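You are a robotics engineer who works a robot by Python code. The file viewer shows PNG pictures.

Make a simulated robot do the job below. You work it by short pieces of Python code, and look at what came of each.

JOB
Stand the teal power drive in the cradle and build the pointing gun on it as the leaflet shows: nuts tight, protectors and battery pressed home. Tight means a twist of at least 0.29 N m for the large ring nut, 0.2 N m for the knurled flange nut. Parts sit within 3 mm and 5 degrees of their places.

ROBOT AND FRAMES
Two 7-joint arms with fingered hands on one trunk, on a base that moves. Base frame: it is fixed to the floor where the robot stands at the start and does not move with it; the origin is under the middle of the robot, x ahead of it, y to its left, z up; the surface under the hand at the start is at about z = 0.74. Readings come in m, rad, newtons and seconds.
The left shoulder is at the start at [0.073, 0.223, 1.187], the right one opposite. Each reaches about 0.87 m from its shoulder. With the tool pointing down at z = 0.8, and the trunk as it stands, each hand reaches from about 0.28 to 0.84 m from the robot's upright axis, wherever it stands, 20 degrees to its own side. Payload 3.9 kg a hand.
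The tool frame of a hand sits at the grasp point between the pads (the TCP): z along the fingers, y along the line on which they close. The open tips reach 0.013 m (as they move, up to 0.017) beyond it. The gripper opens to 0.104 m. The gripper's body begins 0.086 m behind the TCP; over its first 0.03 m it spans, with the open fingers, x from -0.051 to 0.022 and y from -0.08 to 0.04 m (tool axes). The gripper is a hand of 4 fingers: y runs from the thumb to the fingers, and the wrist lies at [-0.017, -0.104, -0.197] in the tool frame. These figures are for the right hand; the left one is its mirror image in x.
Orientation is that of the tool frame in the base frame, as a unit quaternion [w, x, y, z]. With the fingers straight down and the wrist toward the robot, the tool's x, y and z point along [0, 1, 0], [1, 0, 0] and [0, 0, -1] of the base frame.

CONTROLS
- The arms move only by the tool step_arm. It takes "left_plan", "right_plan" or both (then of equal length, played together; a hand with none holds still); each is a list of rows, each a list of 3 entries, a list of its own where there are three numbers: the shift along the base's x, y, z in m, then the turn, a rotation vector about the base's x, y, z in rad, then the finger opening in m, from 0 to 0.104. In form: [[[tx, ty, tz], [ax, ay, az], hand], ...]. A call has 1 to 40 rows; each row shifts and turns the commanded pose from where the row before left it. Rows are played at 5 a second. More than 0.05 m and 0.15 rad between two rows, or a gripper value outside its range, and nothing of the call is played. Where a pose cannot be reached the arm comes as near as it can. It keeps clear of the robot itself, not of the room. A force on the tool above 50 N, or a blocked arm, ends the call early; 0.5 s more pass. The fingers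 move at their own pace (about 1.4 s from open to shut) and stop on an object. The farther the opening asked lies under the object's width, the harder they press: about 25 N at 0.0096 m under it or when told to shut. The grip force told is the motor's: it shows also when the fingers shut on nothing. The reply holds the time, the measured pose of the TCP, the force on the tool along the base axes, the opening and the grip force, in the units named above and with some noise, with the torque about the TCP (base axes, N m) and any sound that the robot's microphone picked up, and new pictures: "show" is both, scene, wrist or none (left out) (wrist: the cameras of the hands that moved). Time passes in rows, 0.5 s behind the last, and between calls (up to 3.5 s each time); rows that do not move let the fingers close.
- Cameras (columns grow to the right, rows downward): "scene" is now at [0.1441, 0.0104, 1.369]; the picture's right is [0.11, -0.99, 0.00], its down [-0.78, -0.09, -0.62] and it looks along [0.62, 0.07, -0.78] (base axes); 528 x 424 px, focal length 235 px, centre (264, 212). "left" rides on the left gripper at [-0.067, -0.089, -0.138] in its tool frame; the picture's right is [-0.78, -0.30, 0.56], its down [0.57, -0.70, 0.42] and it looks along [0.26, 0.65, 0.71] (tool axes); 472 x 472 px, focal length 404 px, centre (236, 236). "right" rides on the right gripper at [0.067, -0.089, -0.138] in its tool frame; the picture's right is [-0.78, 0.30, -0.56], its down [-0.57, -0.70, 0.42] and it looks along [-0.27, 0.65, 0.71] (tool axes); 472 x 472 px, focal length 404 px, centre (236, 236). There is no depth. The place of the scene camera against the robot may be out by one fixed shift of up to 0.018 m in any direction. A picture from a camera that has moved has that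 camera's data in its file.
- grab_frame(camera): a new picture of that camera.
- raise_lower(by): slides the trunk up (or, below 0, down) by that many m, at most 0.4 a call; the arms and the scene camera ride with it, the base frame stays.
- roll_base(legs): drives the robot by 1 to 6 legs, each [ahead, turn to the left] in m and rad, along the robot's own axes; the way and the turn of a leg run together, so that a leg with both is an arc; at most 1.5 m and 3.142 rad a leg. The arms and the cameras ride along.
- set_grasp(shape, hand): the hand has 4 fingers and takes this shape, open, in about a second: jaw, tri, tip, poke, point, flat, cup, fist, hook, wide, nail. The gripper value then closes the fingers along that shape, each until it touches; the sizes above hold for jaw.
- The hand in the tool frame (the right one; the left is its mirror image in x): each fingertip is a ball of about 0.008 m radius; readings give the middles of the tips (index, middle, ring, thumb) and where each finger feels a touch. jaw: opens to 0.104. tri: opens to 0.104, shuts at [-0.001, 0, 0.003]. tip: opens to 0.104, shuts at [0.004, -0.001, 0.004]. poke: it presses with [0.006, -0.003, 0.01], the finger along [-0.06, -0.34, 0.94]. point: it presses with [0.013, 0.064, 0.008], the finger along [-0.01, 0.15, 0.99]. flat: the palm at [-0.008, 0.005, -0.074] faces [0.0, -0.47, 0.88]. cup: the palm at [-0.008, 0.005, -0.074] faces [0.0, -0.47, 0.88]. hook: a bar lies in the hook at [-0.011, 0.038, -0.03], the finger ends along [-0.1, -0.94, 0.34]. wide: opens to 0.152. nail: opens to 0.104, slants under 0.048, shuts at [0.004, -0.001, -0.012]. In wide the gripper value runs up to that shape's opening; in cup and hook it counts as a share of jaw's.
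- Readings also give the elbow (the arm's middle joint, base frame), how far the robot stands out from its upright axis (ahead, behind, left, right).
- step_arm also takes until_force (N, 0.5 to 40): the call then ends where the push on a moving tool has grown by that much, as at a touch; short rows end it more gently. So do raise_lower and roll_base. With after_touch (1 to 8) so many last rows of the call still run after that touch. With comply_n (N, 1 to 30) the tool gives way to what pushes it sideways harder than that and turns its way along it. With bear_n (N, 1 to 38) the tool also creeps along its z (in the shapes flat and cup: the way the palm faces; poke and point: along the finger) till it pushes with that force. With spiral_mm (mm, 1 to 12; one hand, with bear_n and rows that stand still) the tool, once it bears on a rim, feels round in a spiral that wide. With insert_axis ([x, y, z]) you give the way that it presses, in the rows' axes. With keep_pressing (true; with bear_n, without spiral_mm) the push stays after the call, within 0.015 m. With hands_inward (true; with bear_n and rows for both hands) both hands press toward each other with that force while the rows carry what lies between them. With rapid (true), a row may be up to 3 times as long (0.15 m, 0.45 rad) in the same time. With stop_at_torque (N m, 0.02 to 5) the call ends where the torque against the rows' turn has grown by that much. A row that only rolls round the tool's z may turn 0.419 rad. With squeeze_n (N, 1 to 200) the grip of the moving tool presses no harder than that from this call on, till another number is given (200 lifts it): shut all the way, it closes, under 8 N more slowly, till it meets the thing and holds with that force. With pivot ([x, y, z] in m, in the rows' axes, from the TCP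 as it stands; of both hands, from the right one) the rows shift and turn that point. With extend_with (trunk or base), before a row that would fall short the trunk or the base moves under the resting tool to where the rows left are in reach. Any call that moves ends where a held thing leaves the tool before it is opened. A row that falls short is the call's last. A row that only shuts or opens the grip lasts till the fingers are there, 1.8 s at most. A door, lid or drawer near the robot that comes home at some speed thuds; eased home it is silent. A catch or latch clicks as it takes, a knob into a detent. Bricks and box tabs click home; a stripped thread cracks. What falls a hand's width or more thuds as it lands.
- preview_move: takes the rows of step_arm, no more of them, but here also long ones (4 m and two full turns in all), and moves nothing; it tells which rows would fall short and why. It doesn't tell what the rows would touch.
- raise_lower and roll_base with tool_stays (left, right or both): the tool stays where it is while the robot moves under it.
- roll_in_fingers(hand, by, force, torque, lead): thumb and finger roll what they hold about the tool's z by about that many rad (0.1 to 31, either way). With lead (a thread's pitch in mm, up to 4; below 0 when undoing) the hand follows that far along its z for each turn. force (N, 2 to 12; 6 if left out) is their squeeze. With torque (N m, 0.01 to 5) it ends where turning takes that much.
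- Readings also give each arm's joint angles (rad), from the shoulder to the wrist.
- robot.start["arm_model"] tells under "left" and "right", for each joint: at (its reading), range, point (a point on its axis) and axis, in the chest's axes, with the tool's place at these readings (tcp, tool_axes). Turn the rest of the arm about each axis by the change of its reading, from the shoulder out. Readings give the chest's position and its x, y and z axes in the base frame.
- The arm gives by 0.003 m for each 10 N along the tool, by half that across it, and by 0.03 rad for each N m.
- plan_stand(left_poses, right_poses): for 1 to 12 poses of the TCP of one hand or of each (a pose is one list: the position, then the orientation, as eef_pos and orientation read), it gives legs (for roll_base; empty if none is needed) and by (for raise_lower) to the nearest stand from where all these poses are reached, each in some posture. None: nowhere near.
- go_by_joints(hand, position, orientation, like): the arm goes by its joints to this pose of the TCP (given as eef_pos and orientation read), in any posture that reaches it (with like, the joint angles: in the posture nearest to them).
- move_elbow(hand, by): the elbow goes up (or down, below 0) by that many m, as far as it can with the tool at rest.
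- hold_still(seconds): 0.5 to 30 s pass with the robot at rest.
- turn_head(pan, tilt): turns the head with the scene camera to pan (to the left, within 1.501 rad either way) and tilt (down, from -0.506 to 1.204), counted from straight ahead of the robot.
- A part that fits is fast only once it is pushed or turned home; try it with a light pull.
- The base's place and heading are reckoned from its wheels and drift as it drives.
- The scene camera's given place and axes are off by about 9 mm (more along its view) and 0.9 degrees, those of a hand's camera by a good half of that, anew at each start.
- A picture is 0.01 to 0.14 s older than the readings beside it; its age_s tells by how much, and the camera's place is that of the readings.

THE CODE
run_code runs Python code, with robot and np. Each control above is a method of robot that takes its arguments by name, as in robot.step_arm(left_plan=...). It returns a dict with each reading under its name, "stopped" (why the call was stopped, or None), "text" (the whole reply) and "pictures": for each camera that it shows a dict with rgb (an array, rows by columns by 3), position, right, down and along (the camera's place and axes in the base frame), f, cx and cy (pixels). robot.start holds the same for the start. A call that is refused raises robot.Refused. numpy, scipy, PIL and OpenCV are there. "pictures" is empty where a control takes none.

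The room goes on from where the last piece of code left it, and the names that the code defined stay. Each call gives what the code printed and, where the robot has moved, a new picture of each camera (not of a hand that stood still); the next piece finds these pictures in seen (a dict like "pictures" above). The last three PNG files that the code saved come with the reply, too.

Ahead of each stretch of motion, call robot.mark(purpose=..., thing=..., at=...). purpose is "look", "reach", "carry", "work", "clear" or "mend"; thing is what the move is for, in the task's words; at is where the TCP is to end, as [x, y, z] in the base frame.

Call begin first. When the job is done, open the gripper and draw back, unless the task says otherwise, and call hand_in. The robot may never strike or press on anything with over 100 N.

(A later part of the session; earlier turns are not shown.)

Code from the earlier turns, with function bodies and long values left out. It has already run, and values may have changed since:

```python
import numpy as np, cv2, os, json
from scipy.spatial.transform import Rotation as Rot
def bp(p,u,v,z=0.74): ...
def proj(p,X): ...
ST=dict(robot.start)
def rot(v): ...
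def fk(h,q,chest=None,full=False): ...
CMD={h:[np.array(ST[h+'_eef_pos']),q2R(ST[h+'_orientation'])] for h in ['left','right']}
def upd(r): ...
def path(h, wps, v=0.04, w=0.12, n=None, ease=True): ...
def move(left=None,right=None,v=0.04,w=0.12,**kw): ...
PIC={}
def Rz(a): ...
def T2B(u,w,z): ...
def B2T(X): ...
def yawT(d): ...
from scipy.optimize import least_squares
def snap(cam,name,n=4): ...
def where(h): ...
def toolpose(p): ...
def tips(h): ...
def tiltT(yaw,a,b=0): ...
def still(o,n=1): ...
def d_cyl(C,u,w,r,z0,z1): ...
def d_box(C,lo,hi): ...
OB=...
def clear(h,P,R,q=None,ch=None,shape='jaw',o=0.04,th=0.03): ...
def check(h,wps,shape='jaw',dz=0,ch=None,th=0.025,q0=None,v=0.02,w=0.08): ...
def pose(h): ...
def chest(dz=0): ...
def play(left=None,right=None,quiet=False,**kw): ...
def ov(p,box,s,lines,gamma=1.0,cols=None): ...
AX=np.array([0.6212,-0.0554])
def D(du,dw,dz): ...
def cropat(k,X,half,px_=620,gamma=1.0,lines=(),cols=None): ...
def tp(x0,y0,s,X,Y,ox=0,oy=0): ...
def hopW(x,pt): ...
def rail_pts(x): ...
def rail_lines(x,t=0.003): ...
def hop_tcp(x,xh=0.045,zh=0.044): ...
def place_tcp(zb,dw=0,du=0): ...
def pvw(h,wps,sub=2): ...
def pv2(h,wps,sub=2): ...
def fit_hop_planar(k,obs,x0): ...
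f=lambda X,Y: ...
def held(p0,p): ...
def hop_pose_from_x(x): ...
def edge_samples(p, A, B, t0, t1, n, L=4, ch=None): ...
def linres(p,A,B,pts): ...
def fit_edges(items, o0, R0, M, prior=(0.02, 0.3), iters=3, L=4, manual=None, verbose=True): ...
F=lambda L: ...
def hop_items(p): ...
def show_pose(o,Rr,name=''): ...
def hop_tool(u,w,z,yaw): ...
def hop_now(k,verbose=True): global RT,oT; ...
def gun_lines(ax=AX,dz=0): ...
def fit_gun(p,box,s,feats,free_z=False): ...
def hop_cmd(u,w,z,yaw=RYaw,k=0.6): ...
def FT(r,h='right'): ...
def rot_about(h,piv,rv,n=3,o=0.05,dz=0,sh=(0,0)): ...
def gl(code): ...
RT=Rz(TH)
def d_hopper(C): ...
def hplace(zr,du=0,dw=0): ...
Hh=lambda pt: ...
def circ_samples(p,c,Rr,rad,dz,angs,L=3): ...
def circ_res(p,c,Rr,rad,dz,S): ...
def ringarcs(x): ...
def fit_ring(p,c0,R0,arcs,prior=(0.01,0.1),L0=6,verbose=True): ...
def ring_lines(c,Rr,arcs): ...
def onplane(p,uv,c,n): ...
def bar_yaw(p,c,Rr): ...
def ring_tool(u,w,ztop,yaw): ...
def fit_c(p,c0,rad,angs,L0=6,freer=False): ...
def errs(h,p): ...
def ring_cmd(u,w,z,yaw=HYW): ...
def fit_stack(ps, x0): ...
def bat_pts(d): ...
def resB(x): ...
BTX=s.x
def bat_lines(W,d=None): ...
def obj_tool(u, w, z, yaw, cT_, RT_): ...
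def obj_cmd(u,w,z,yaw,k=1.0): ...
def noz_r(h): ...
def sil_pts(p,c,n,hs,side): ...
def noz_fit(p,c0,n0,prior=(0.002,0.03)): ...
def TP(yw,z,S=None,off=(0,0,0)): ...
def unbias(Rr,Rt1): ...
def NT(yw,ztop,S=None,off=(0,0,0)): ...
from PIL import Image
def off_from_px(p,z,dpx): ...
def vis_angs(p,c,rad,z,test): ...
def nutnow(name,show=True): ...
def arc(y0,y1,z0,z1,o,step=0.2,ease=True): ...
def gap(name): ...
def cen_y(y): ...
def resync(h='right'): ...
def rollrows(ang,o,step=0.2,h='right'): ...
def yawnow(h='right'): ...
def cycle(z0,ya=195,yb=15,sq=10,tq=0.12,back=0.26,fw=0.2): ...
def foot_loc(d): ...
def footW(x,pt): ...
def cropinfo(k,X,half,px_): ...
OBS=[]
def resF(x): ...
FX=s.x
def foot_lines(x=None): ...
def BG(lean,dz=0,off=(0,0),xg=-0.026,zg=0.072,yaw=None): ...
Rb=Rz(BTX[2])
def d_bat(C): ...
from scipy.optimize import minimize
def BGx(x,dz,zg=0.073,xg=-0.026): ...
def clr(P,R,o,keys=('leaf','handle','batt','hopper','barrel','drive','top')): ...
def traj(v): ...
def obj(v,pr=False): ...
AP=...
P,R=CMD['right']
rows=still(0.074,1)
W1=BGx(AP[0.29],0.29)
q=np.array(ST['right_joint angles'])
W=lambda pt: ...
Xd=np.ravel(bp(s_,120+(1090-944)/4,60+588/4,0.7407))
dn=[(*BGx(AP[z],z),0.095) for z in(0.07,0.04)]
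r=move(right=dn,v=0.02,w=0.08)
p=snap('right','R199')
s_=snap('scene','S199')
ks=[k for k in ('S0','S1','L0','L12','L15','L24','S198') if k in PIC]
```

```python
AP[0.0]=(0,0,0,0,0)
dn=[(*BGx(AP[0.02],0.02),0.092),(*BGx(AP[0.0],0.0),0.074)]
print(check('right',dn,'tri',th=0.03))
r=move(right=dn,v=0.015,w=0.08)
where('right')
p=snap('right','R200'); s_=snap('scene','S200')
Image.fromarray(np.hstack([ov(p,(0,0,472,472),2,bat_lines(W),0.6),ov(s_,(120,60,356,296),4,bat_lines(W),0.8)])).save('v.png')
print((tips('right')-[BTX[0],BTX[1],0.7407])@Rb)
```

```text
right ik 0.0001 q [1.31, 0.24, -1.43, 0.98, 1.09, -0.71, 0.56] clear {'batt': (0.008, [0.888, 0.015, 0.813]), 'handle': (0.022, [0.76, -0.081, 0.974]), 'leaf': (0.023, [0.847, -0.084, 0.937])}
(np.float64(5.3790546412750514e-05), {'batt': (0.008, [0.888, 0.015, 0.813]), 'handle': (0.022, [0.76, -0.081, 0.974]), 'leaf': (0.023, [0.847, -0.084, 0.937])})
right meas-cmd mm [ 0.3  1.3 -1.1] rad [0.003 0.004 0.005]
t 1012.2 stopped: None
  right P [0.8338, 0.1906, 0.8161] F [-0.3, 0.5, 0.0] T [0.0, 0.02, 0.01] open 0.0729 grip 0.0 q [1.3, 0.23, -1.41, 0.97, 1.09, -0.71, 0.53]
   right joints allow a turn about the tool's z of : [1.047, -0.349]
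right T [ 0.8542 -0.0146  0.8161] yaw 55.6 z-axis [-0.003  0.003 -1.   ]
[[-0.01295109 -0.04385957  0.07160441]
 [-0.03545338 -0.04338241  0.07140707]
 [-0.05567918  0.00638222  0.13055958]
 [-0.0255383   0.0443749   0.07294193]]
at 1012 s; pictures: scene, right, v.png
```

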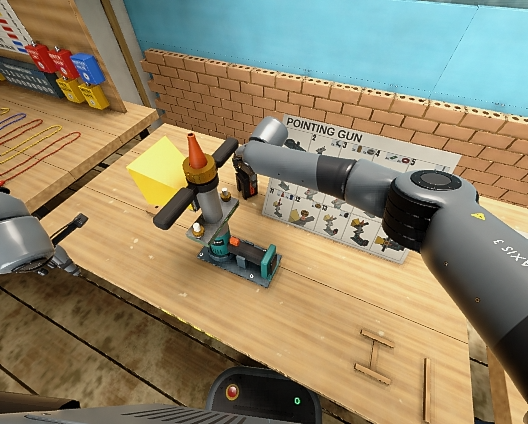

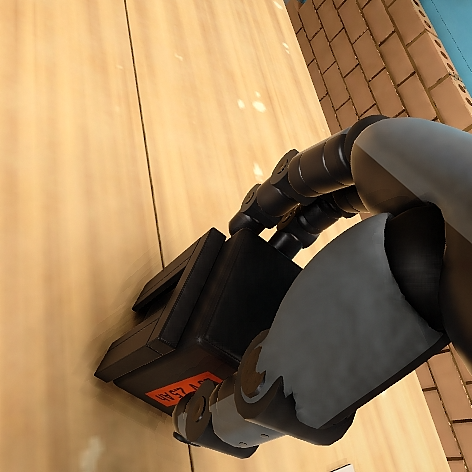

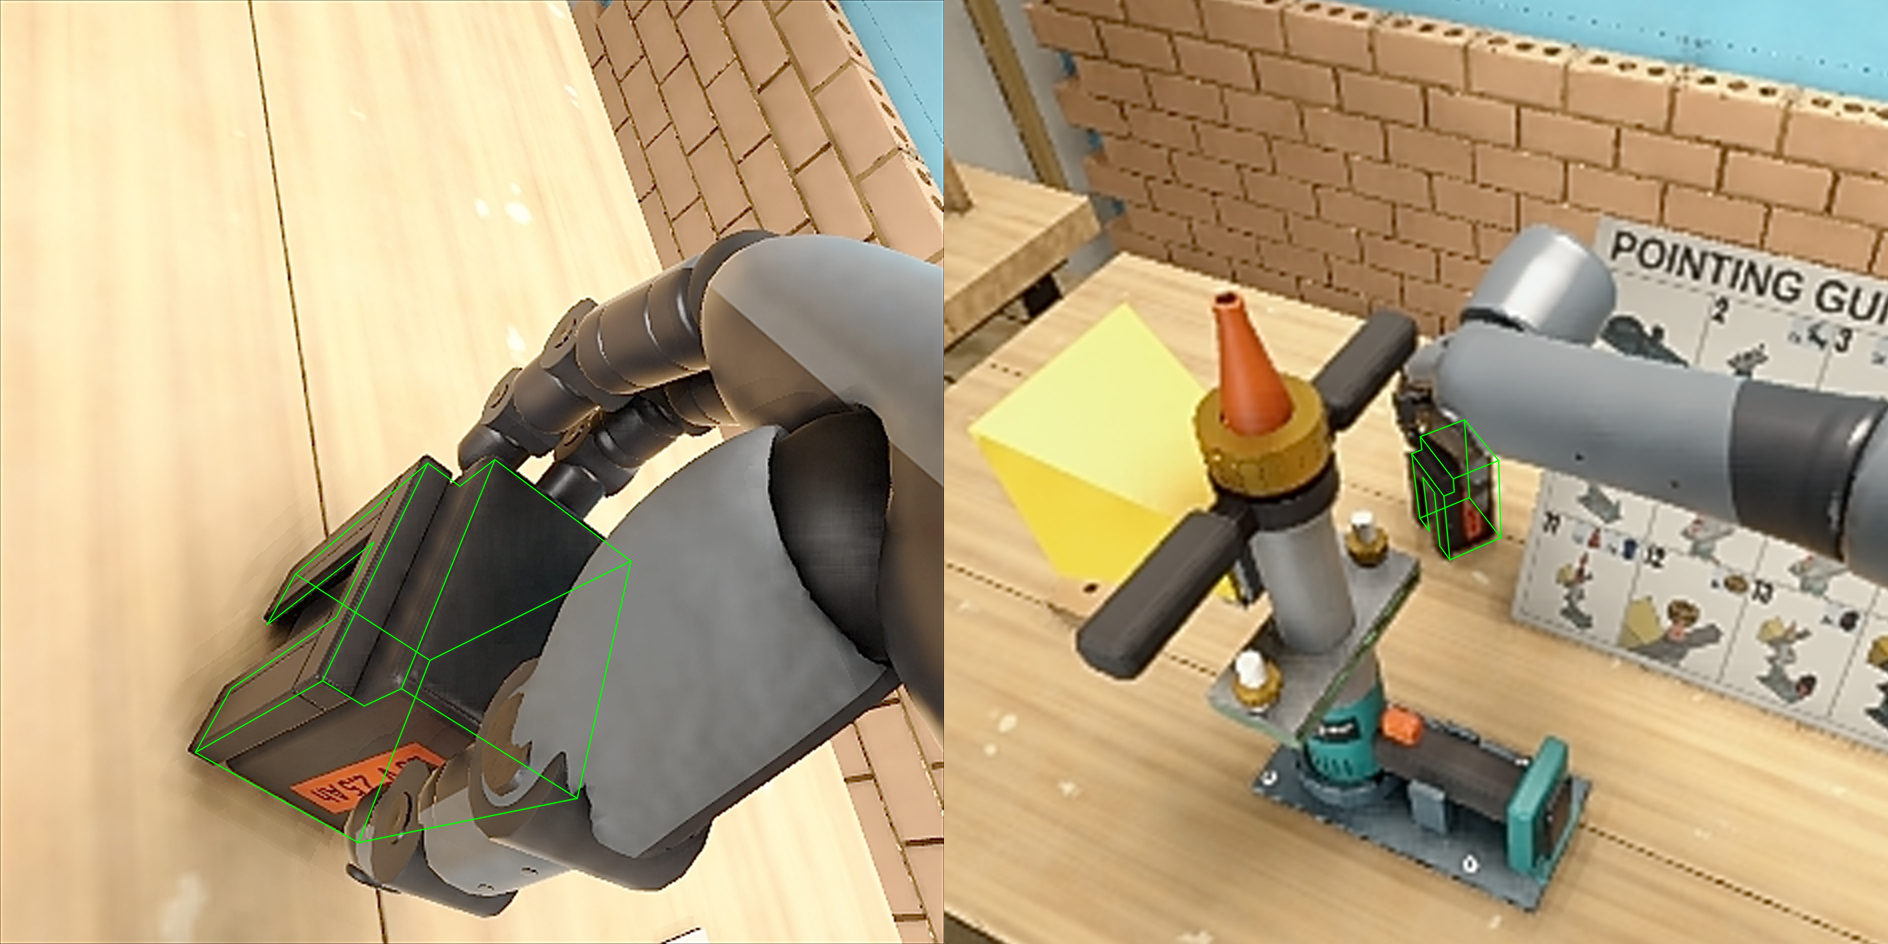

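```python
r=play(right=still(0.04,1),squeeze_n=24,quiet=True)
r=play(right=still(0.04,2))
p=snap('right','R201',8)
Image.fromarray(np.hstack([ov(p,(80,210,280,440),4.7,[],0.45),ov(p,(80,210,280,440),4.7,bat_lines(W),0.45)])).save('v.png')
print((tips('right')-[BTX[0],BTX[1],0.7407])@Rb)
```

```text
right meas-cmd mm [ 0.4  1.3 -1.3] rad [0.002 0.002 0.003]
t 1014.4 stopped: None
  right P [0.8339, 0.1906, 0.8159] F [-1.7, -0.1, -0.3] T [0.06, -0.02, -0.06] open 0.0482 grip 21.2 q [1.3, 0.23, -1.41, 0.97, 1.09, -0.71, 0.53]
   left_mean force : [-0.25, 0.05, -0.11]
   right_mean force : [-0.77, -0.33, 0.32]
   right_touch : [[0.0096, 0.0276, 0.0045], [-0.0107, 0.0271, 0.0039], None, [0.0003, -0.0305, 0.0026]]
   right joints allow a turn about the tool's z of : [1.047, -0.349]
[[-0.01487855 -0.0321261   0.07127415]
 [-0.03617603 -0.03260098  0.07082524]
 [-0.0546641   0.00434483  0.13922333]
 [-0.02431698  0.03554325  0.07234395]]
at 1014 s; pictures: scene, right, v.png
```

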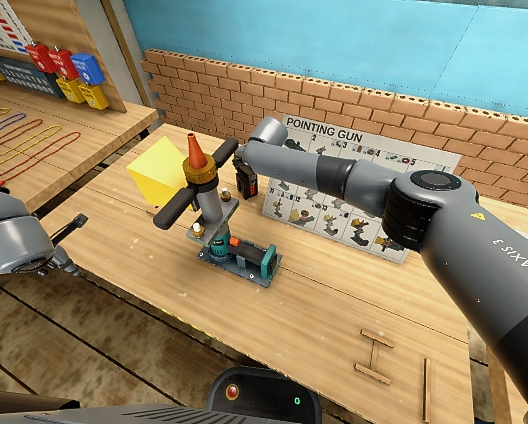

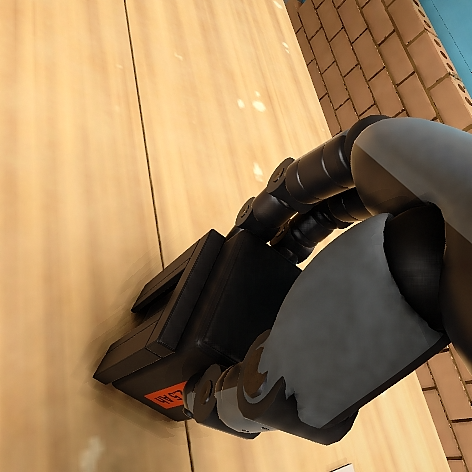

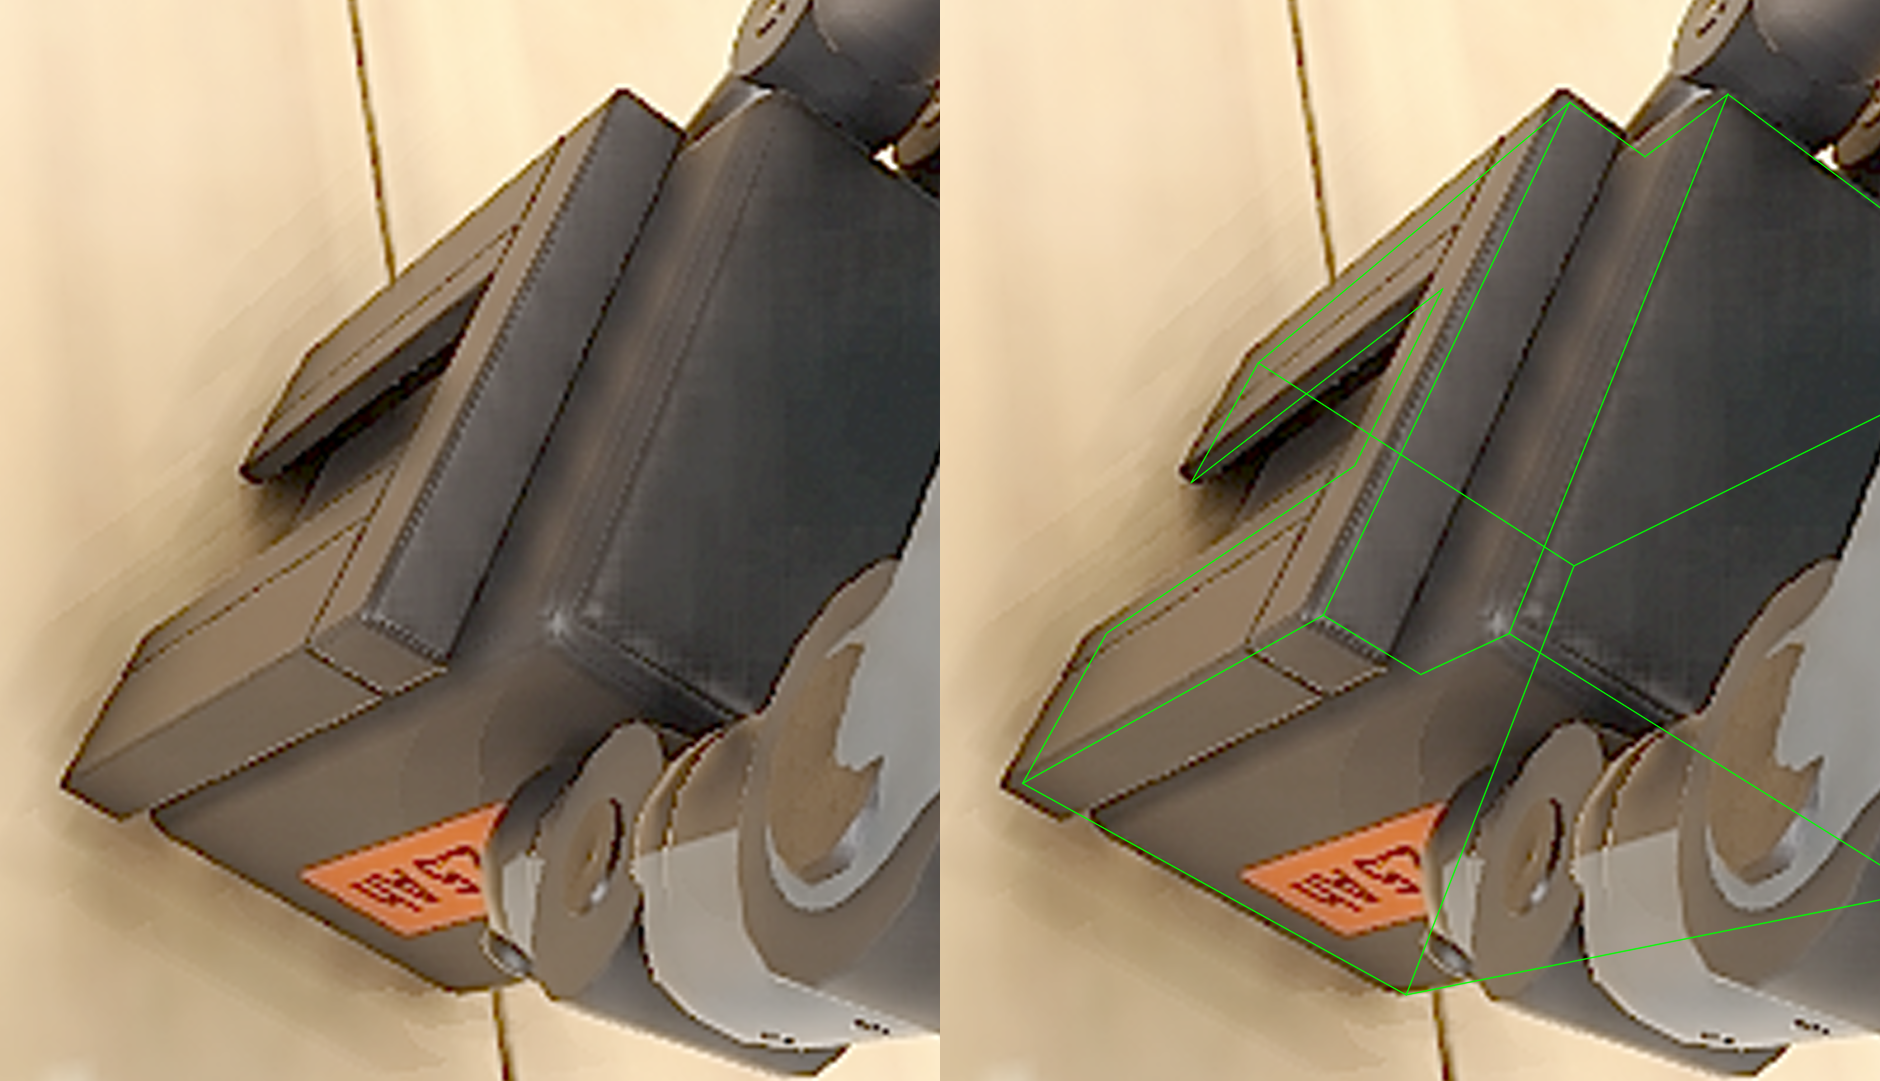

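```python
def bat2(d):
    hw,tpl,Hp,sw,sh,tl=d
    return dict(pTm=(0,-hw,Hp),qTm=(-tpl,-hw,Hp),pTp=(0,hw,Hp),qTp=(-tpl,hw,Hp),pBm=(0,-hw,0),sBm=(0,-sw,0),sBp=(0,sw,0),pBp=(0,hw,0),qBp=(-tpl,hw,0),sTm=(0,-sw,sh),sTp=(0,sw,sh),hp=(0,hw,sh),hqp=(-tpl,hw,sh),hm=(0,-hw,sh),lBm=(-tl,-sw,0))
pk=dict(pTm=(622,90),qTm=(686,135),pTp=(362,617),qTp=(445,665),pBm=(306,352),sBm=(240,470),sBp=(145,635),pBp=(62,785),qBp=(122,822),sTm=(495,272),sTp=(393,467),hp=(307,650),hqp=(385,693),hm=(562,137),lBm=(257,485))
pk={k:np.array(tp(80,210,4.7,*v)) for k,v in pk.items()}
def resb(x):
    H=bat2(x[3:9]); return np.concatenate([np.ravel(proj(p,hopW(x,H[k])))-q for k,q in pk.items()])
s=least_squares(resb,np.r_[BTX[:3],0.028,0.008,0.075,0.01,0.064,0.003],x_scale=0.001,loss='soft_l1',f_scale=0.5); B2=s.x
print(B2.round(4),np.degrees(B2[2]),np.std(s.fun),s.fun.round(1))
MB={k:np.array(v) for k,v in bat2(B2[3:9]).items()}
MB.update(bBp=np.array([-0.0485,B2[3],0]),cBp=np.array([-0.012,B2[3],0]))
EB=[('pTm','pBm'),('pBm','sBm'),('sBp','pBp'),('sBp','sTp'),('pBp','qBp'),('pTm','qTm'),('hm','hp'),('hp','hqp'),('qTm','qTp'),('qBp','qTp')]
def bat_fit(p,o,Rr,verbose=True):
    tt={('sBp','sTp'):(0.05,0.35,5),('pBp','qBp'):(0.25,0.75,3),('pTm','qTm'):(0.25,0.75,3)}
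    items=[(p,a,b,*tt.get((a,b),(0.1,0.9,10))) for a,b in EB[:6]]
    return fit_edges(items,o,Rr,MB,prior=(0.004,0.03),L=3,verbose=verbose)
def bat_draw(o,Rr):
    E=[('pTm','qTm','qTp','pTp','pTm','pBm','sBm','sTm','sTp','sBp','pBp','pTp'),('pBp','qBp','qTp'),('hm','hp','hqp'),('qBp','bBp')]
    return [np.array([o+Rr@MB[n] for n in e]) for e in E]
o0=hopW(B2,(0,0,0)); R0=RT@Rz(B2[2])
o1,R1=bat_fit(p,o0,R0); print(B2T(o1-o0).round(4),Rot.from_matrix(R0.T@R1).as_rotvec().round(3))
P1,Rt1=toolpose(p); oT=Rt1.T@(o0-P1); RbT=Rt1.T@R0; print(oT.round(4),RbT.round(3))
Image.fromarray(ov(p,(80,210,280,440),4.7,bat_draw(o0,R0),0.45)).save('v.png')
```

```text
[ 8.3190e-01 -3.0000e-04  2.5335e+00  2.8600e-02  7.7000e-03  7.6100e-02
  1.1000e-02  6.4900e-02  2.5000e-03] 145.1561040601231 0.36156711296975624 [-0.3 -0.4 -0.4 -0.2  0.  -0.4  0.1  0.1  0.2  0.8  0.   0.6  0.2  0.6
 -0.1  0.3  0.6 -0.2 -0.  -0.1  0.6 -0.1 -0.6 -0.4 -0.3  0.5  0.2  0.1
  0.2 -0.3]
[('R201', 'pTm', 'pBm', 10, np.float64(-0.01), np.float64(0.09)), ('R201', 'pBm', 'sBm', 10, np.float64(-0.01), np.float64(0.06)), ('R201', 'sBp', 'pBp', 10, np.float64(-0.07), np.float64(0.06)), ('R201', 'sBp', 'sTp', 5, np.float64(-0.2), np.float64(0.12)), ('R201', 'pBp', 'qBp', 3, np.float64(0.11), np.float64(0.07)), ('R201', 'pTm', 'qTm', 3, np.float64(0.02), np.float64(0.03))]
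sigma(1px) [0.0004 0.0004 0.0016 0.0181 0.0108 0.0054]
[-0.0008 -0.      0.0013] [-0.004 -0.002 -0.002]
[ 0.0261 -0.001   0.0755] [[ 1.     0.005  0.003]
 [ 0.005 -1.     0.001]
 [ 0.003 -0.001 -1.   ]]
at 1014 s; pictures: v.png
```

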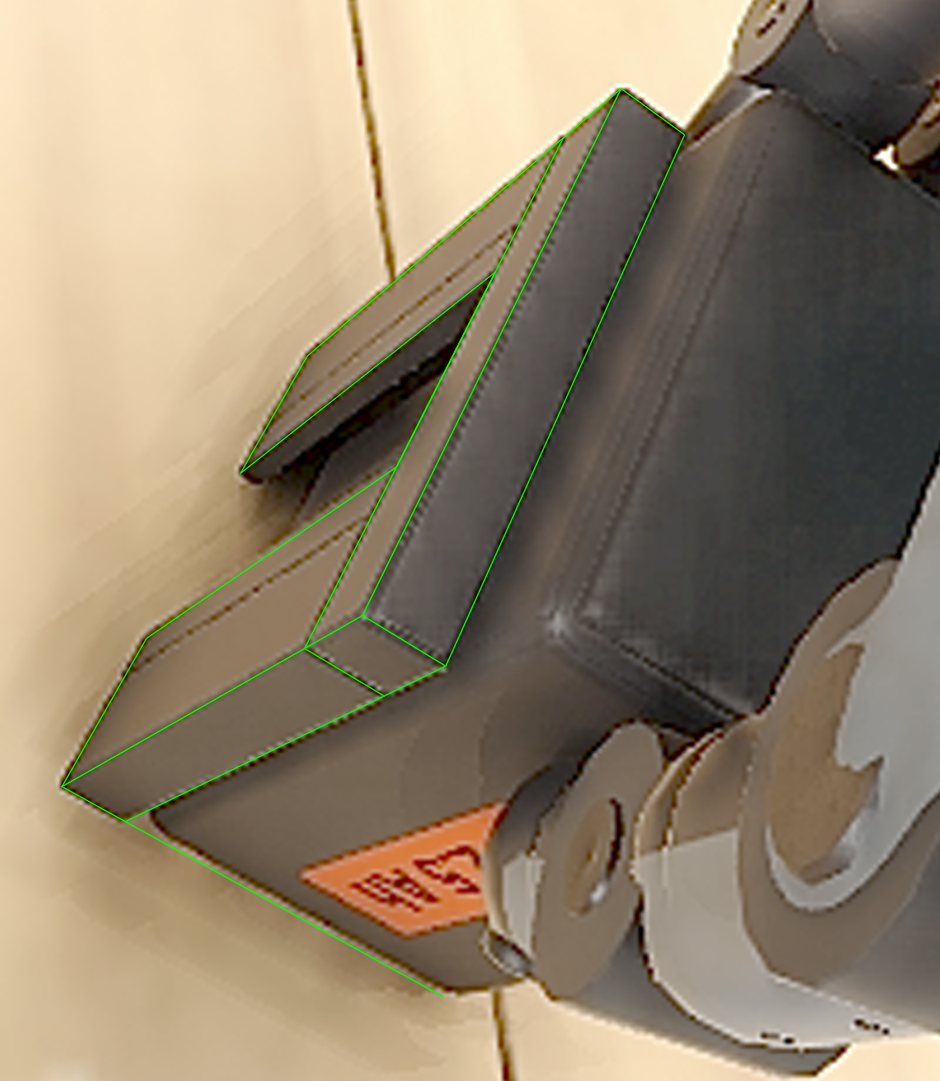

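```python
OB.pop('batt')
OB['drive']=lambda C:np.minimum.reduce([d_box(C,(0.553,-0.084,0.884),(0.689,-0.027,0.935)),d_cyl(C,*AX,0.029,0.74,0.89),d_box(C,(0.60,-0.20,0.74),(0.642,-0.08,0.825)),d_box(C,(0.592,-0.2069,0.74),(0.65,-0.19,0.84)),d_box(C,(0.605,-0.2135,0.74),(0.637,-0.2,0.8185))])
BP=np.array([(x,y,z) for x in np.linspace(0,-0.049,5) for y in np.linspace(-0.0286,0.0286,6) for z in(0,0.03,0.06,0.089)])
def bclear(P,R):
    C=(P+(oT+BP@RbT.T)@R.T)@RT
    d={k:float(f(C).min()) for k,f in OB.items()}; d['table']=float(C[:,2].min()-0.7407); return d
def Bcmd(u,w,z,yaw=0.9,Rx=np.eye(3)):
    Rw=RT@Rx@Rz(np.radians(90+yaw)); Rt=Rw@RbT.T; return T2B(u,w,z)-Rt@oT,Rt
P,R=CMD['right']
pre=Bcmd(0.6211,-0.2069-0.009,0.829)
print(B2T(pre[0]))
wp=[(P+D(-0.002,0,0.010),tiltT(56,-3,0),0.04),(T2B(0.825,-0.015,0.842),tiltT(68,-10,0),0.04),(T2B(0.78,-0.04,0.868),tiltT(84,-8,0),0.04),(T2B(0.735,-0.135,0.90),tiltT(65,-3,0),0.04),(T2B(0.68,-0.24,0.925),tiltT(28,0,0),0.04),(pre[0]+D(0,-0.008,0.012),pre[1],0.04)]
print(check('right',wp,'tri',th=0.05))
Pq,Rq=CMD['right']; mn={}
for i,(d,rv,o) in enumerate(path('right',wp,0.01,0.05)):
    Pq=Pq+d;Rq=rot(rv)@Rq
    for k,x in bclear(Pq,Rq).items():
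        if i>2 and x<0.05 and x<mn.get(k,(1,))[0]: mn[k]=(round(x,3),B2T(Pq).round(3).tolist())
print(mn)
fin=Bcmd(0.6211,-0.2074,0.7573)
print(check('right',wp+[(*pre,0.04),(*fin,0.04)],'tri',th=0.05))
print(pv2('right',wp+[(*pre,0.04),(*fin,0.04)])[:500])
```

```text
[ 0.62262043 -0.24214626  0.90439404]
right ik 0.0039 q [1.0, 0.77, -1.33, 2.48, 0.54, -1.98, 2.02] clear {'leaf': (0.028, [0.844, -0.089, 0.943]), 'drive': (0.021, [0.72, -0.098, 0.968]), 'handle': (0.008, [0.752, -0.082, 0.99])}
(np.float64(0.0038983659828168184), {'leaf': (0.028, [0.844, -0.089, 0.943]), 'drive': (0.021, [0.72, -0.098, 0.968]), 'handle': (0.008, [0.752, -0.082, 0.99])})
{'leaf': (0.027, [0.769, -0.058, 0.877]), 'table': (0.016, [0.841, -0.015, 0.835]), 'drive': (0.013, [0.7, -0.212, 0.92])}
right ik 0.0039 q [0.93, 0.71, -1.52, 2.31, 0.35, -1.84, 2.06] clear {'leaf': (0.028, [0.844, -0.089, 0.943]), 'drive': (0.007, [0.65, -0.222, 0.839]), 'handle': (0.009, [0.751, -0.084, 0.991])}
(np.float64(0.003949407891760017), {'leaf': (0.028, [0.844, -0.089, 0.943]), 'drive': (0.007, [0.65, -0.222, 0.839]), 'handle': (0.009, [0.751, -0.084, 0.991])})
odo [-0.00077327 -0.00267241 -0.00305811]
every row is in reach
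right fingertips at the last pose, as now bent (base frame): [[0.689, -0.059, 0.827], [0.695, -0.079, 0.827], [0.664, -0.107, 0.895], [0.626, -0.086, 0.828]]
at 1014 s; pictures: scene
```

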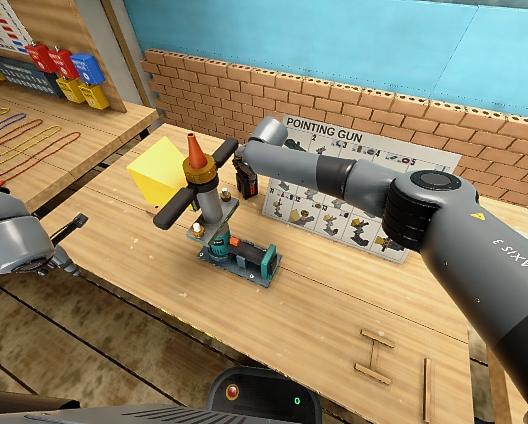

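```python
def mkwp(v):
    V=v.reshape(-1,5); return [(T2B(*(x[:3]/1000)),tiltT(x[3],x[4],0),0.04) for x in V]+[(pre[0]+D(0,-0.008,0.012),pre[1],0.04)]
def objc(v,pr=False):
    wp=mkwp(v); Pq,Rq=CMD['right']; cs=[]; mn={}; P0=Pq.copy()
    for i,(d,rv,o) in enumerate(path('right',wp,0.02,0.1,n=36,ease=False)):
        Pq=Pq+d;Rq=rot(rv)@Rq
        c=clr(Pq,Rq,0.056,('leaf','handle','hopper','barrel','drive','top')); b=bclear(Pq,Rq)
        dist=np.linalg.norm((Pq-P0)[:2])
        vals={**c,'b_leaf':b['leaf'],'b_drive':b['drive']+0.01,'b_table':b['table']+0.028-min(dist,0.03)*0.5}
        cs+=list(vals.values())
        for k,x in vals.items(): mn[k]=min(mn.get(k,1),round(x,3))
    if pr: print(mn)
    V=v.reshape(-1,5)
    return 3*np.log(np.exp(-np.array(cs)/0.003).sum())+0.003*((v-v0)**2).sum()
v0=np.array([848,-15,826,58,-7, 825,-15,838,70,-14, 780,-42,866,82,-10, 735,-140,900,62,-3, 685,-245,925,28,0],float)
objc(v0,True)
s=minimize(objc,v0,method='L-BFGS-B',options=dict(maxiter=15,eps=0.1)); print(s.x.reshape(-1,5).round(0)); objc(s.x,True); vC=s.x
```

```text
{'leaf': 0.026, 'handle': 0.01, 'hopper': 0.063, 'barrel': 0.062, 'drive': 0.017, 'top': 0.06, 'b_leaf': 0.026, 'b_drive': 0.027, 'b_table': np.float64(0.031)}
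[[ 849.  -17.  826.   59.   -6.]
 [ 828.  -12.  844.   75.  -12.]
 [ 776.  -44.  858.   84.  -23.]
 [ 733. -143.  897.   66.  -12.]
 [ 688. -248.  927.   28.   -0.]]
{'leaf': 0.024, 'handle': 0.024, 'hopper': 0.067, 'barrel': 0.068, 'drive': 0.026, 'top': 0.069, 'b_leaf': 0.027, 'b_drive': 0.027, 'b_table': np.float64(0.031)}
at 1014 s; pictures: none, as the robot has not moved
```

```python
P,R=CMD['right']
wp=[(P+D(0,0,0.004),R,0.04)]+mkwp(vC)
print(check('right',wp,'tri',th=0.03))
robot.mark(purpose='carry',thing='battery',at=fin[0].tolist())
r=move(right=wp,v=0.025,w=0.09)
where('right'); print(FT(r))
p=snap('right','R202',8); s_=snap('scene','S202')
P1,Rt1=toolpose(p); o1,R1=bat_fit(p,P1+Rt1@oT,Rt1@RbT)
print('bat',B2T(o1).round(4),np.degrees(Rot.from_matrix(RT.T@R1@Rz(-np.pi/2)).as_rotvec()).round(1),'oT',(Rt1.T@(o1-P1)).round(4))
Image.fromarray(ov(p,(0,200,280,472),4.2,bat_draw(o1,R1)+foot_lines(),0.55)).save('v.png')
```

```text
right ik 0.0039 q [1.0, 0.77, -1.33, 2.48, 0.54, -1.98, 2.02] clear {'leaf': (0.025, [0.847, -0.086, 0.941]), 'handle': (0.019, [0.743, -0.059, 0.966]), 'drive': (0.026, [0.735, -0.084, 0.96])}
(np.float64(0.003898365982816597), {'leaf': (0.025, [0.847, -0.086, 0.941]), 'handle': (0.019, [0.743, -0.059, 0.966]), 'drive': (0.026, [0.735, -0.084, 0.96])})
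right meas-cmd mm [-0.6  0.8 -1.9] rad [ 0.006 -0.002  0.005]
t 1020.3 stopped: None
  right P [0.6645, -0.0926, 0.9145] F [0.0, 0.7, -3.7] T [-0.03, -0.01, -0.01] open 0.0482 grip 20.2 q [0.94, 0.76, -1.29, 2.49, 0.5, -2.0, 1.97]
   right_touch : [[0.0102, 0.0279, 0.0041], [-0.0107, 0.0269, 0.0037], None, [-0.0007, -0.0306, 0.0038]]
   right joints allow a turn about the tool's z of : [0.698, -5.061]
right T [ 0.6222 -0.2492  0.9145] yaw 1.5 z-axis [ 0.004  0.008 -1.   ]
(array([ 0.17,  0.68, -3.7 ]), array([-0.032, -0.003, -0.01 ]))
[('R202', 'pTm', 'pBm', 10, np.float64(-0.01), np.float64(0.06)), ('R202', 'pBm', 'sBm', 10, np.float64(-0.0), np.float64(0.06)), ('R202', 'sBp', 'pBp', 10, np.float64(-0.07), np.float64(0.03)), ('R202', 'sBp', 'sTp', 5, np.float64(-0.21), np.float64(0.03)), ('R202', 'pBp', 'qBp', 3, np.float64(0.11), np.float64(0.08)), ('R202', 'pTm', 'qTm', 3, np.float64(0.02), np.float64(0.02))]
sigma(1px) [0.0005 0.0002 0.0016 0.0058 0.0205 0.0054]
bat [ 0.6202 -0.2227  0.8395] [-0.2  0.   1.1] oT [ 0.026  -0.0022  0.0752]
at 1020 s; pictures: scene, right, v.png
```

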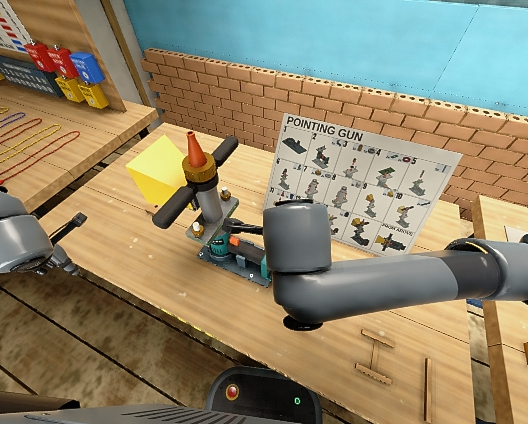

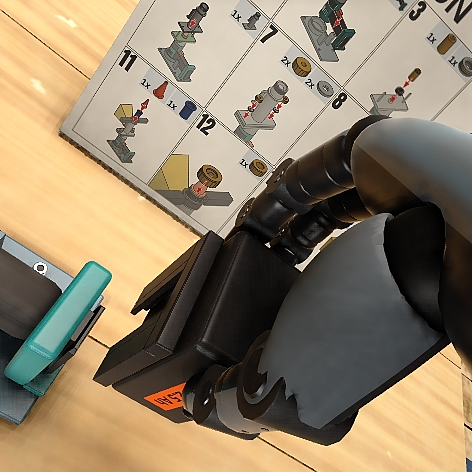

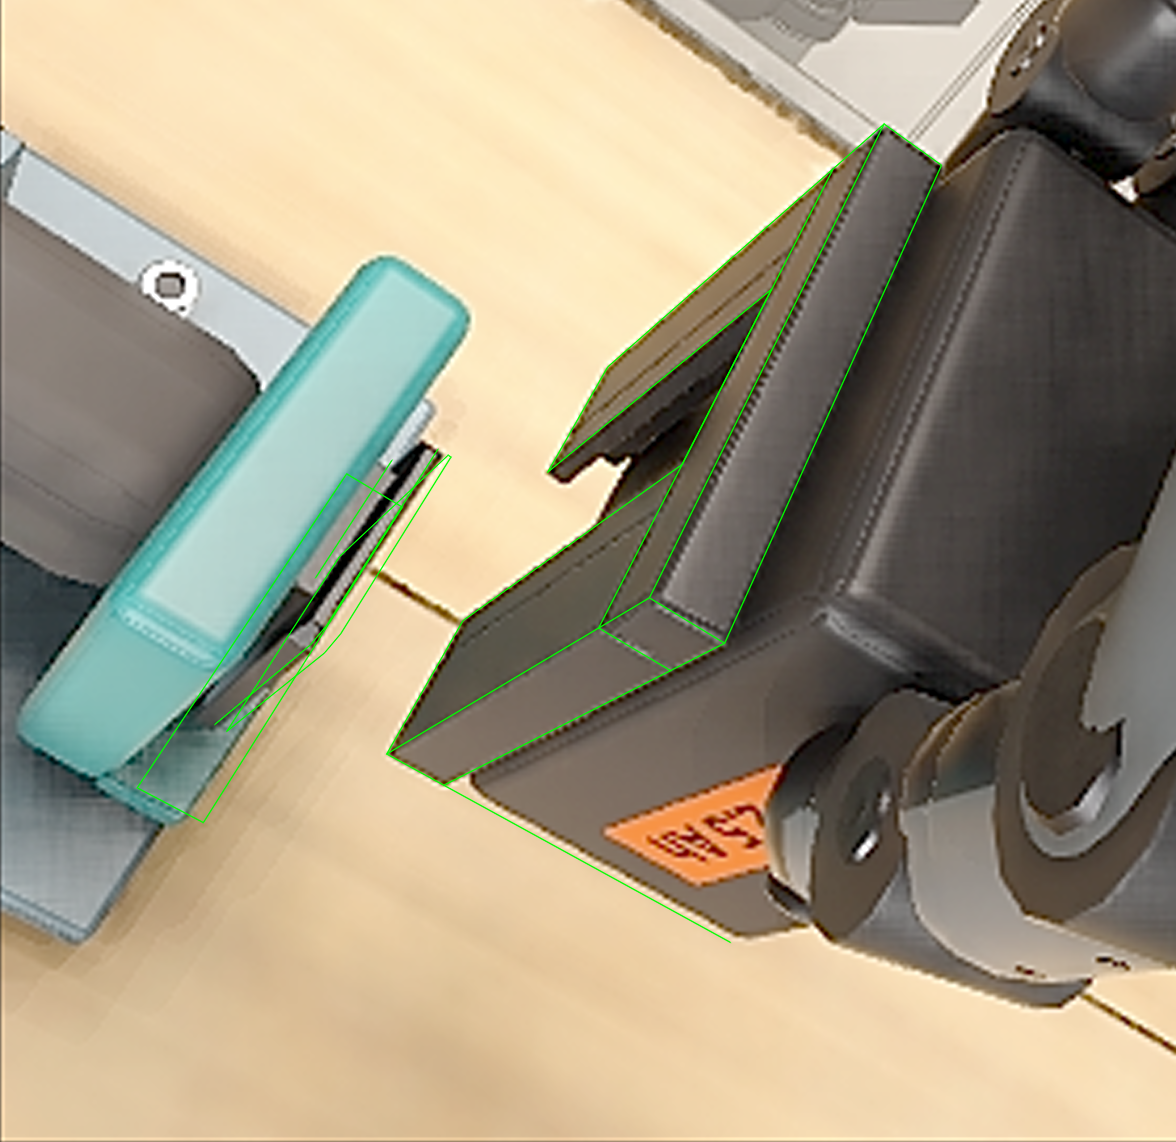

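```python
Image.fromarray(ov(p,(0,250,130,410),8,[],0.55)).save('v.png')
```

```text
at 1020 s; pictures: v.png
```

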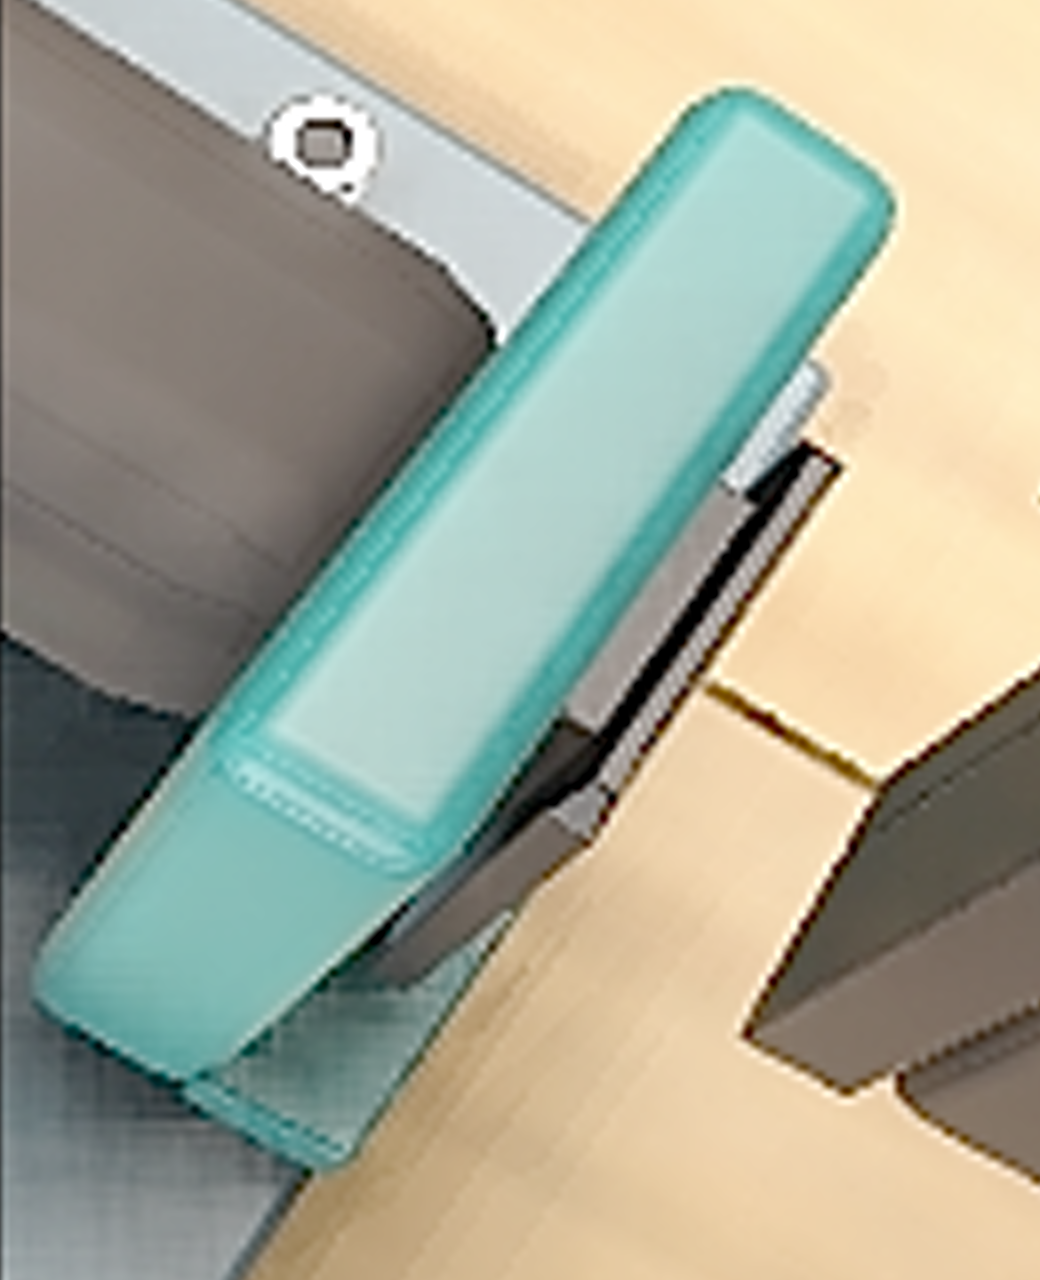

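```python
def foot_loc(d):
    a,zt,cx,cz,zb,th,qf,sa,zs,la_,lq,th2=d
    return dict(sm=(-a+cx,0,zt),sp=(a-cx,0,zt),em=(-a,0,zt-cz),ep=(a,0,zt-cz),bm=(-a,0,zb),bp=(a,0,zb),smi=(-a+cx,th,zt),spi=(a-cx,th,zt),emi=(-a,th2,zt-cz),bmi=(-a,th2,zb),stm=(-sa,qf,zs),stp=(sa,qf,zs),stmh=(-sa,th2,zs),stph=(sa,th2,zs),lmo=(-la_,-lq,zb),lpo=(la_,-lq,zb),lmi=(-la_,qf,zb),lpi=(la_,qf,zb))
n2=dict(sp=(843,465),spi=(812,447),sm=(618,797),smi=(598,785),em=(590,843),emi=(548,815),bm=(412,985),stph=(757,505),stmh=(598,737),lmo=(352,1150),lmi=(208,1075))
OBS2=OBS+[(4,'R202',n,np.array(tp(0,250,8,*v))) for n,v in n2.items()]
def resF(x):
    H=foot_loc(x[3:15]); off=np.r_[x[15:23],0,0]
    r=[np.ravel(proj(PIC[k],footW(x,H[n])))-q+off[2*i:2*i+2] for i,k,n,q in OBS2]
    return np.r_[np.concatenate(r),x[15:23]/2.0*0.4]
s=least_squares(resF,np.r_[FX[:14],0.003,np.zeros(8)],x_scale=[1e-3]*15+[1]*8,loss='soft_l1',f_scale=0.6); FX2=s.x
print(np.round(FX2,4),np.std(s.fun)); print(np.round(np.sqrt(np.diag(np.linalg.inv(s.jac.T@s.jac)))*0.4,4)); print(s.fun[-30:-8].round(1))
def foot_lines(x=None):
    x=FX2 if x is None else x; H=foot_loc(x[3:15])
    E=[('bm','em','sm','sp','ep'),('bmi','emi','smi','spi','sp'),('em','emi'),('stm','stmh','stph','stp'),('lmi','lmo','lpo')]
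    return [np.array([footW(x,H[n]) for n in e]) for e in E]
Image.fromarray(ov(p,(0,250,130,410),8,foot_lines(),0.55)).save('v.png')
for q in[(742,118),(860,183),(428,815),(272,735)]:
    print([B2T(np.ravel(bp(p,*tp(0,250,8,*q),z))).round(4).tolist() for z in(0.834,0.838)])
```

```text
[ 6.2110e-01 -2.1160e-01  1.1200e-02  1.5900e-02  8.1760e-01  1.8000e-03
  4.4000e-03  7.5550e-01  1.9000e-03  8.2000e-03  9.9000e-03  8.1250e-01
  2.8400e-02  3.8000e-03  2.7000e-03  2.6180e+00  1.7266e+00 -8.6110e-01
 -7.1370e-01 -9.3300e-01 -6.2000e-02  1.7600e+00  4.3200e-01] 0.6589999602425596
[3.0000e-04 1.0000e-04 4.3000e-03 1.0000e-04 7.0000e-04 1.0000e-04
 2.0000e-04 1.0000e-03 2.0000e-04 3.0000e-04 2.0000e-04 9.0000e-04
 2.0000e-04 2.0000e-04 2.0000e-04 2.2250e-01 4.5380e-01 3.2720e-01
 7.4620e-01 6.1390e-01 1.3361e+00 5.4090e-01 8.1370e-01]
[-0.9 -0.7  0.1 -0.2  0.3 -0.1 -0.3 -0.4 -0.2 -1.1  0.8 -0.  -0.8  0.2
 -0.5  0.3  0.4  0.5  0.2  0.6  0.9  0.8]
[[0.6455, -0.1913, 0.834], [0.6435, -0.1913, 0.838]]
[[0.6463, -0.2006, 0.834], [0.6443, -0.2004, 0.838]]
[[0.5952, -0.201, 0.834], [0.5941, -0.2008, 0.838]]
[[0.5947, -0.1907, 0.834], [0.5936, -0.1907, 0.838]]
at 1020 s; pictures: v.png
```

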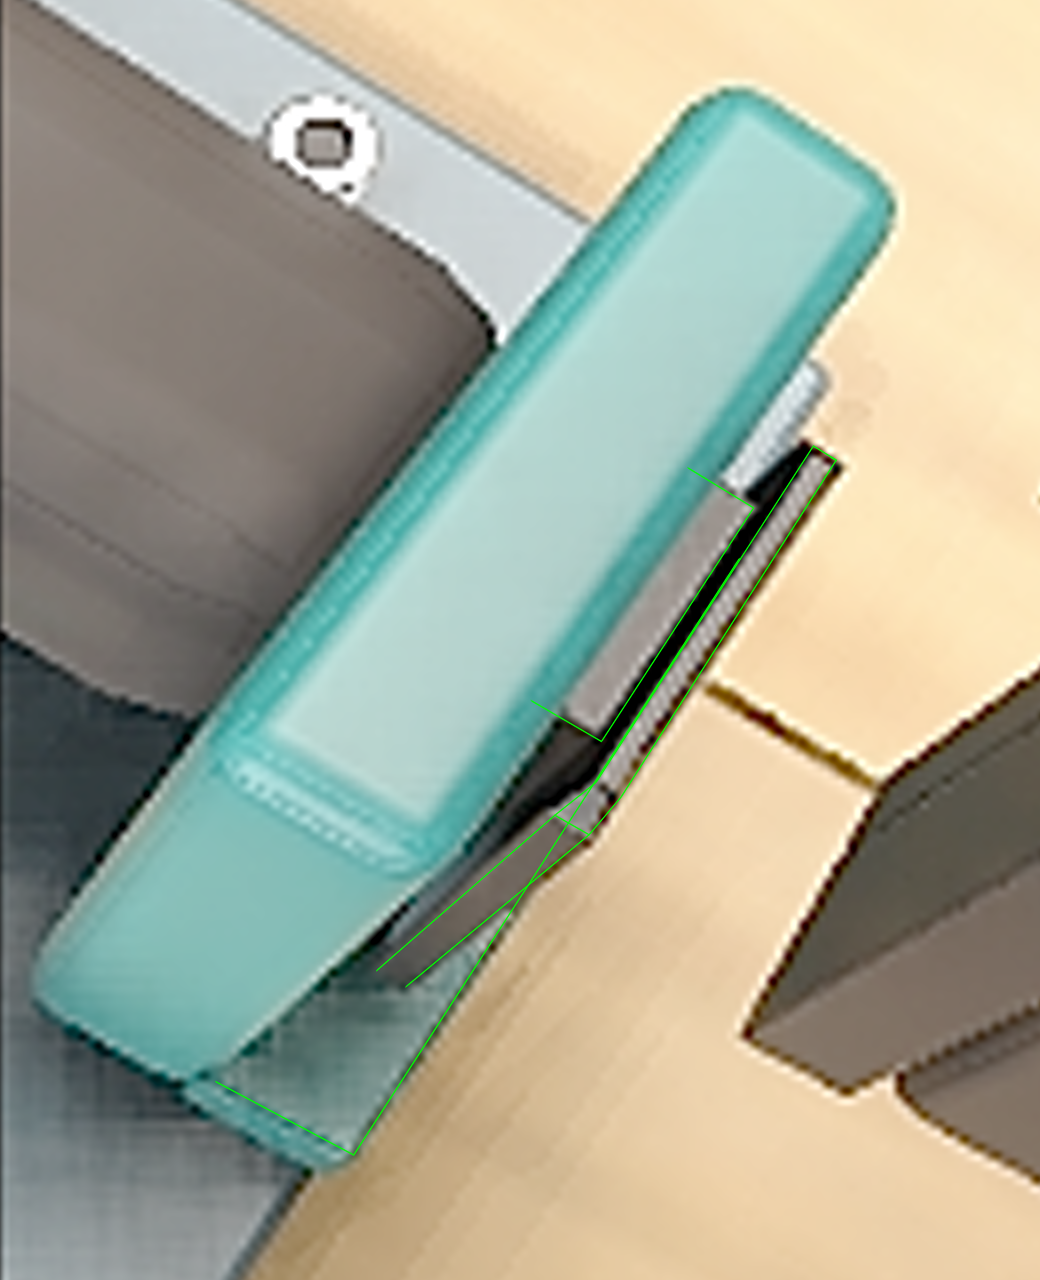

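```python
def bat_now(name,box=(30,220,230,420),s=5.5):
    global oT,RbT
    p=snap('right',name,8); P1,Rt1=toolpose(p); o1,R1=bat_fit(p,P1+Rt1@oT,Rt1@RbT,False)
    print('bat',B2T(o1).round(4),np.degrees(Rot.from_matrix(RT.T@R1@Rz(-np.pi/2)).as_rotvec()).round(1),'oT',(Rt1.T@(o1-P1)).round(4))
    Image.fromarray(ov(p,box,s,bat_draw(o1,R1)+foot_lines(),0.55)).save('v.png')
    return p,o1,R1
oT=Rt1.T@(o1-P1)
P,R=CMD['right']; Rn=Rz(np.radians(-0.45))@R
Pc=lambda du,dw,dz: P+R@oT+D(du,dw,dz)-Rn@oT
r=move(right=[(Pc(0.0009,0.0165,-0.004),Rn,0.04),(Pc(0.0009,0.0172,-0.016),Rn,0.04)],v=0.005,until_force=2.0)
print(FT(r)); where('right')
p,o1,R1=bat_now('R203')
```

```text
right meas-cmd mm [ 0.7 -1.1 -2.2] rad [0.003 0.001 0.005]
t 1022.2 stopped: None
  right P [0.6624, -0.0777, 0.8982] F [0.7, 0.0, -5.2] T [0.0, -0.01, 0.01] open 0.0482 grip 20.3 q [0.96, 0.7, -1.34, 2.42, 0.48, -1.98, 2.0]
   right_touch : [[0.0099, 0.0272, 0.0038], [-0.0107, 0.0265, 0.0041], None, [0.0006, -0.0315, 0.0033]]
   right joints allow a turn about the tool's z of : [0.698, -5.061]
(array([ 0.68, -0.17, -5.2 ]), array([-0.002, -0.01 ,  0.01 ]))
right T [ 0.6238 -0.2342  0.8982] yaw 1.0 z-axis [ 0.001  0.006 -1.   ]
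bat [ 0.6211 -0.2061  0.8246] [-0.6 -0.6 -1.1] oT [ 0.0269 -0.0024  0.0735]
at 1022 s; pictures: scene, right, v.png
```

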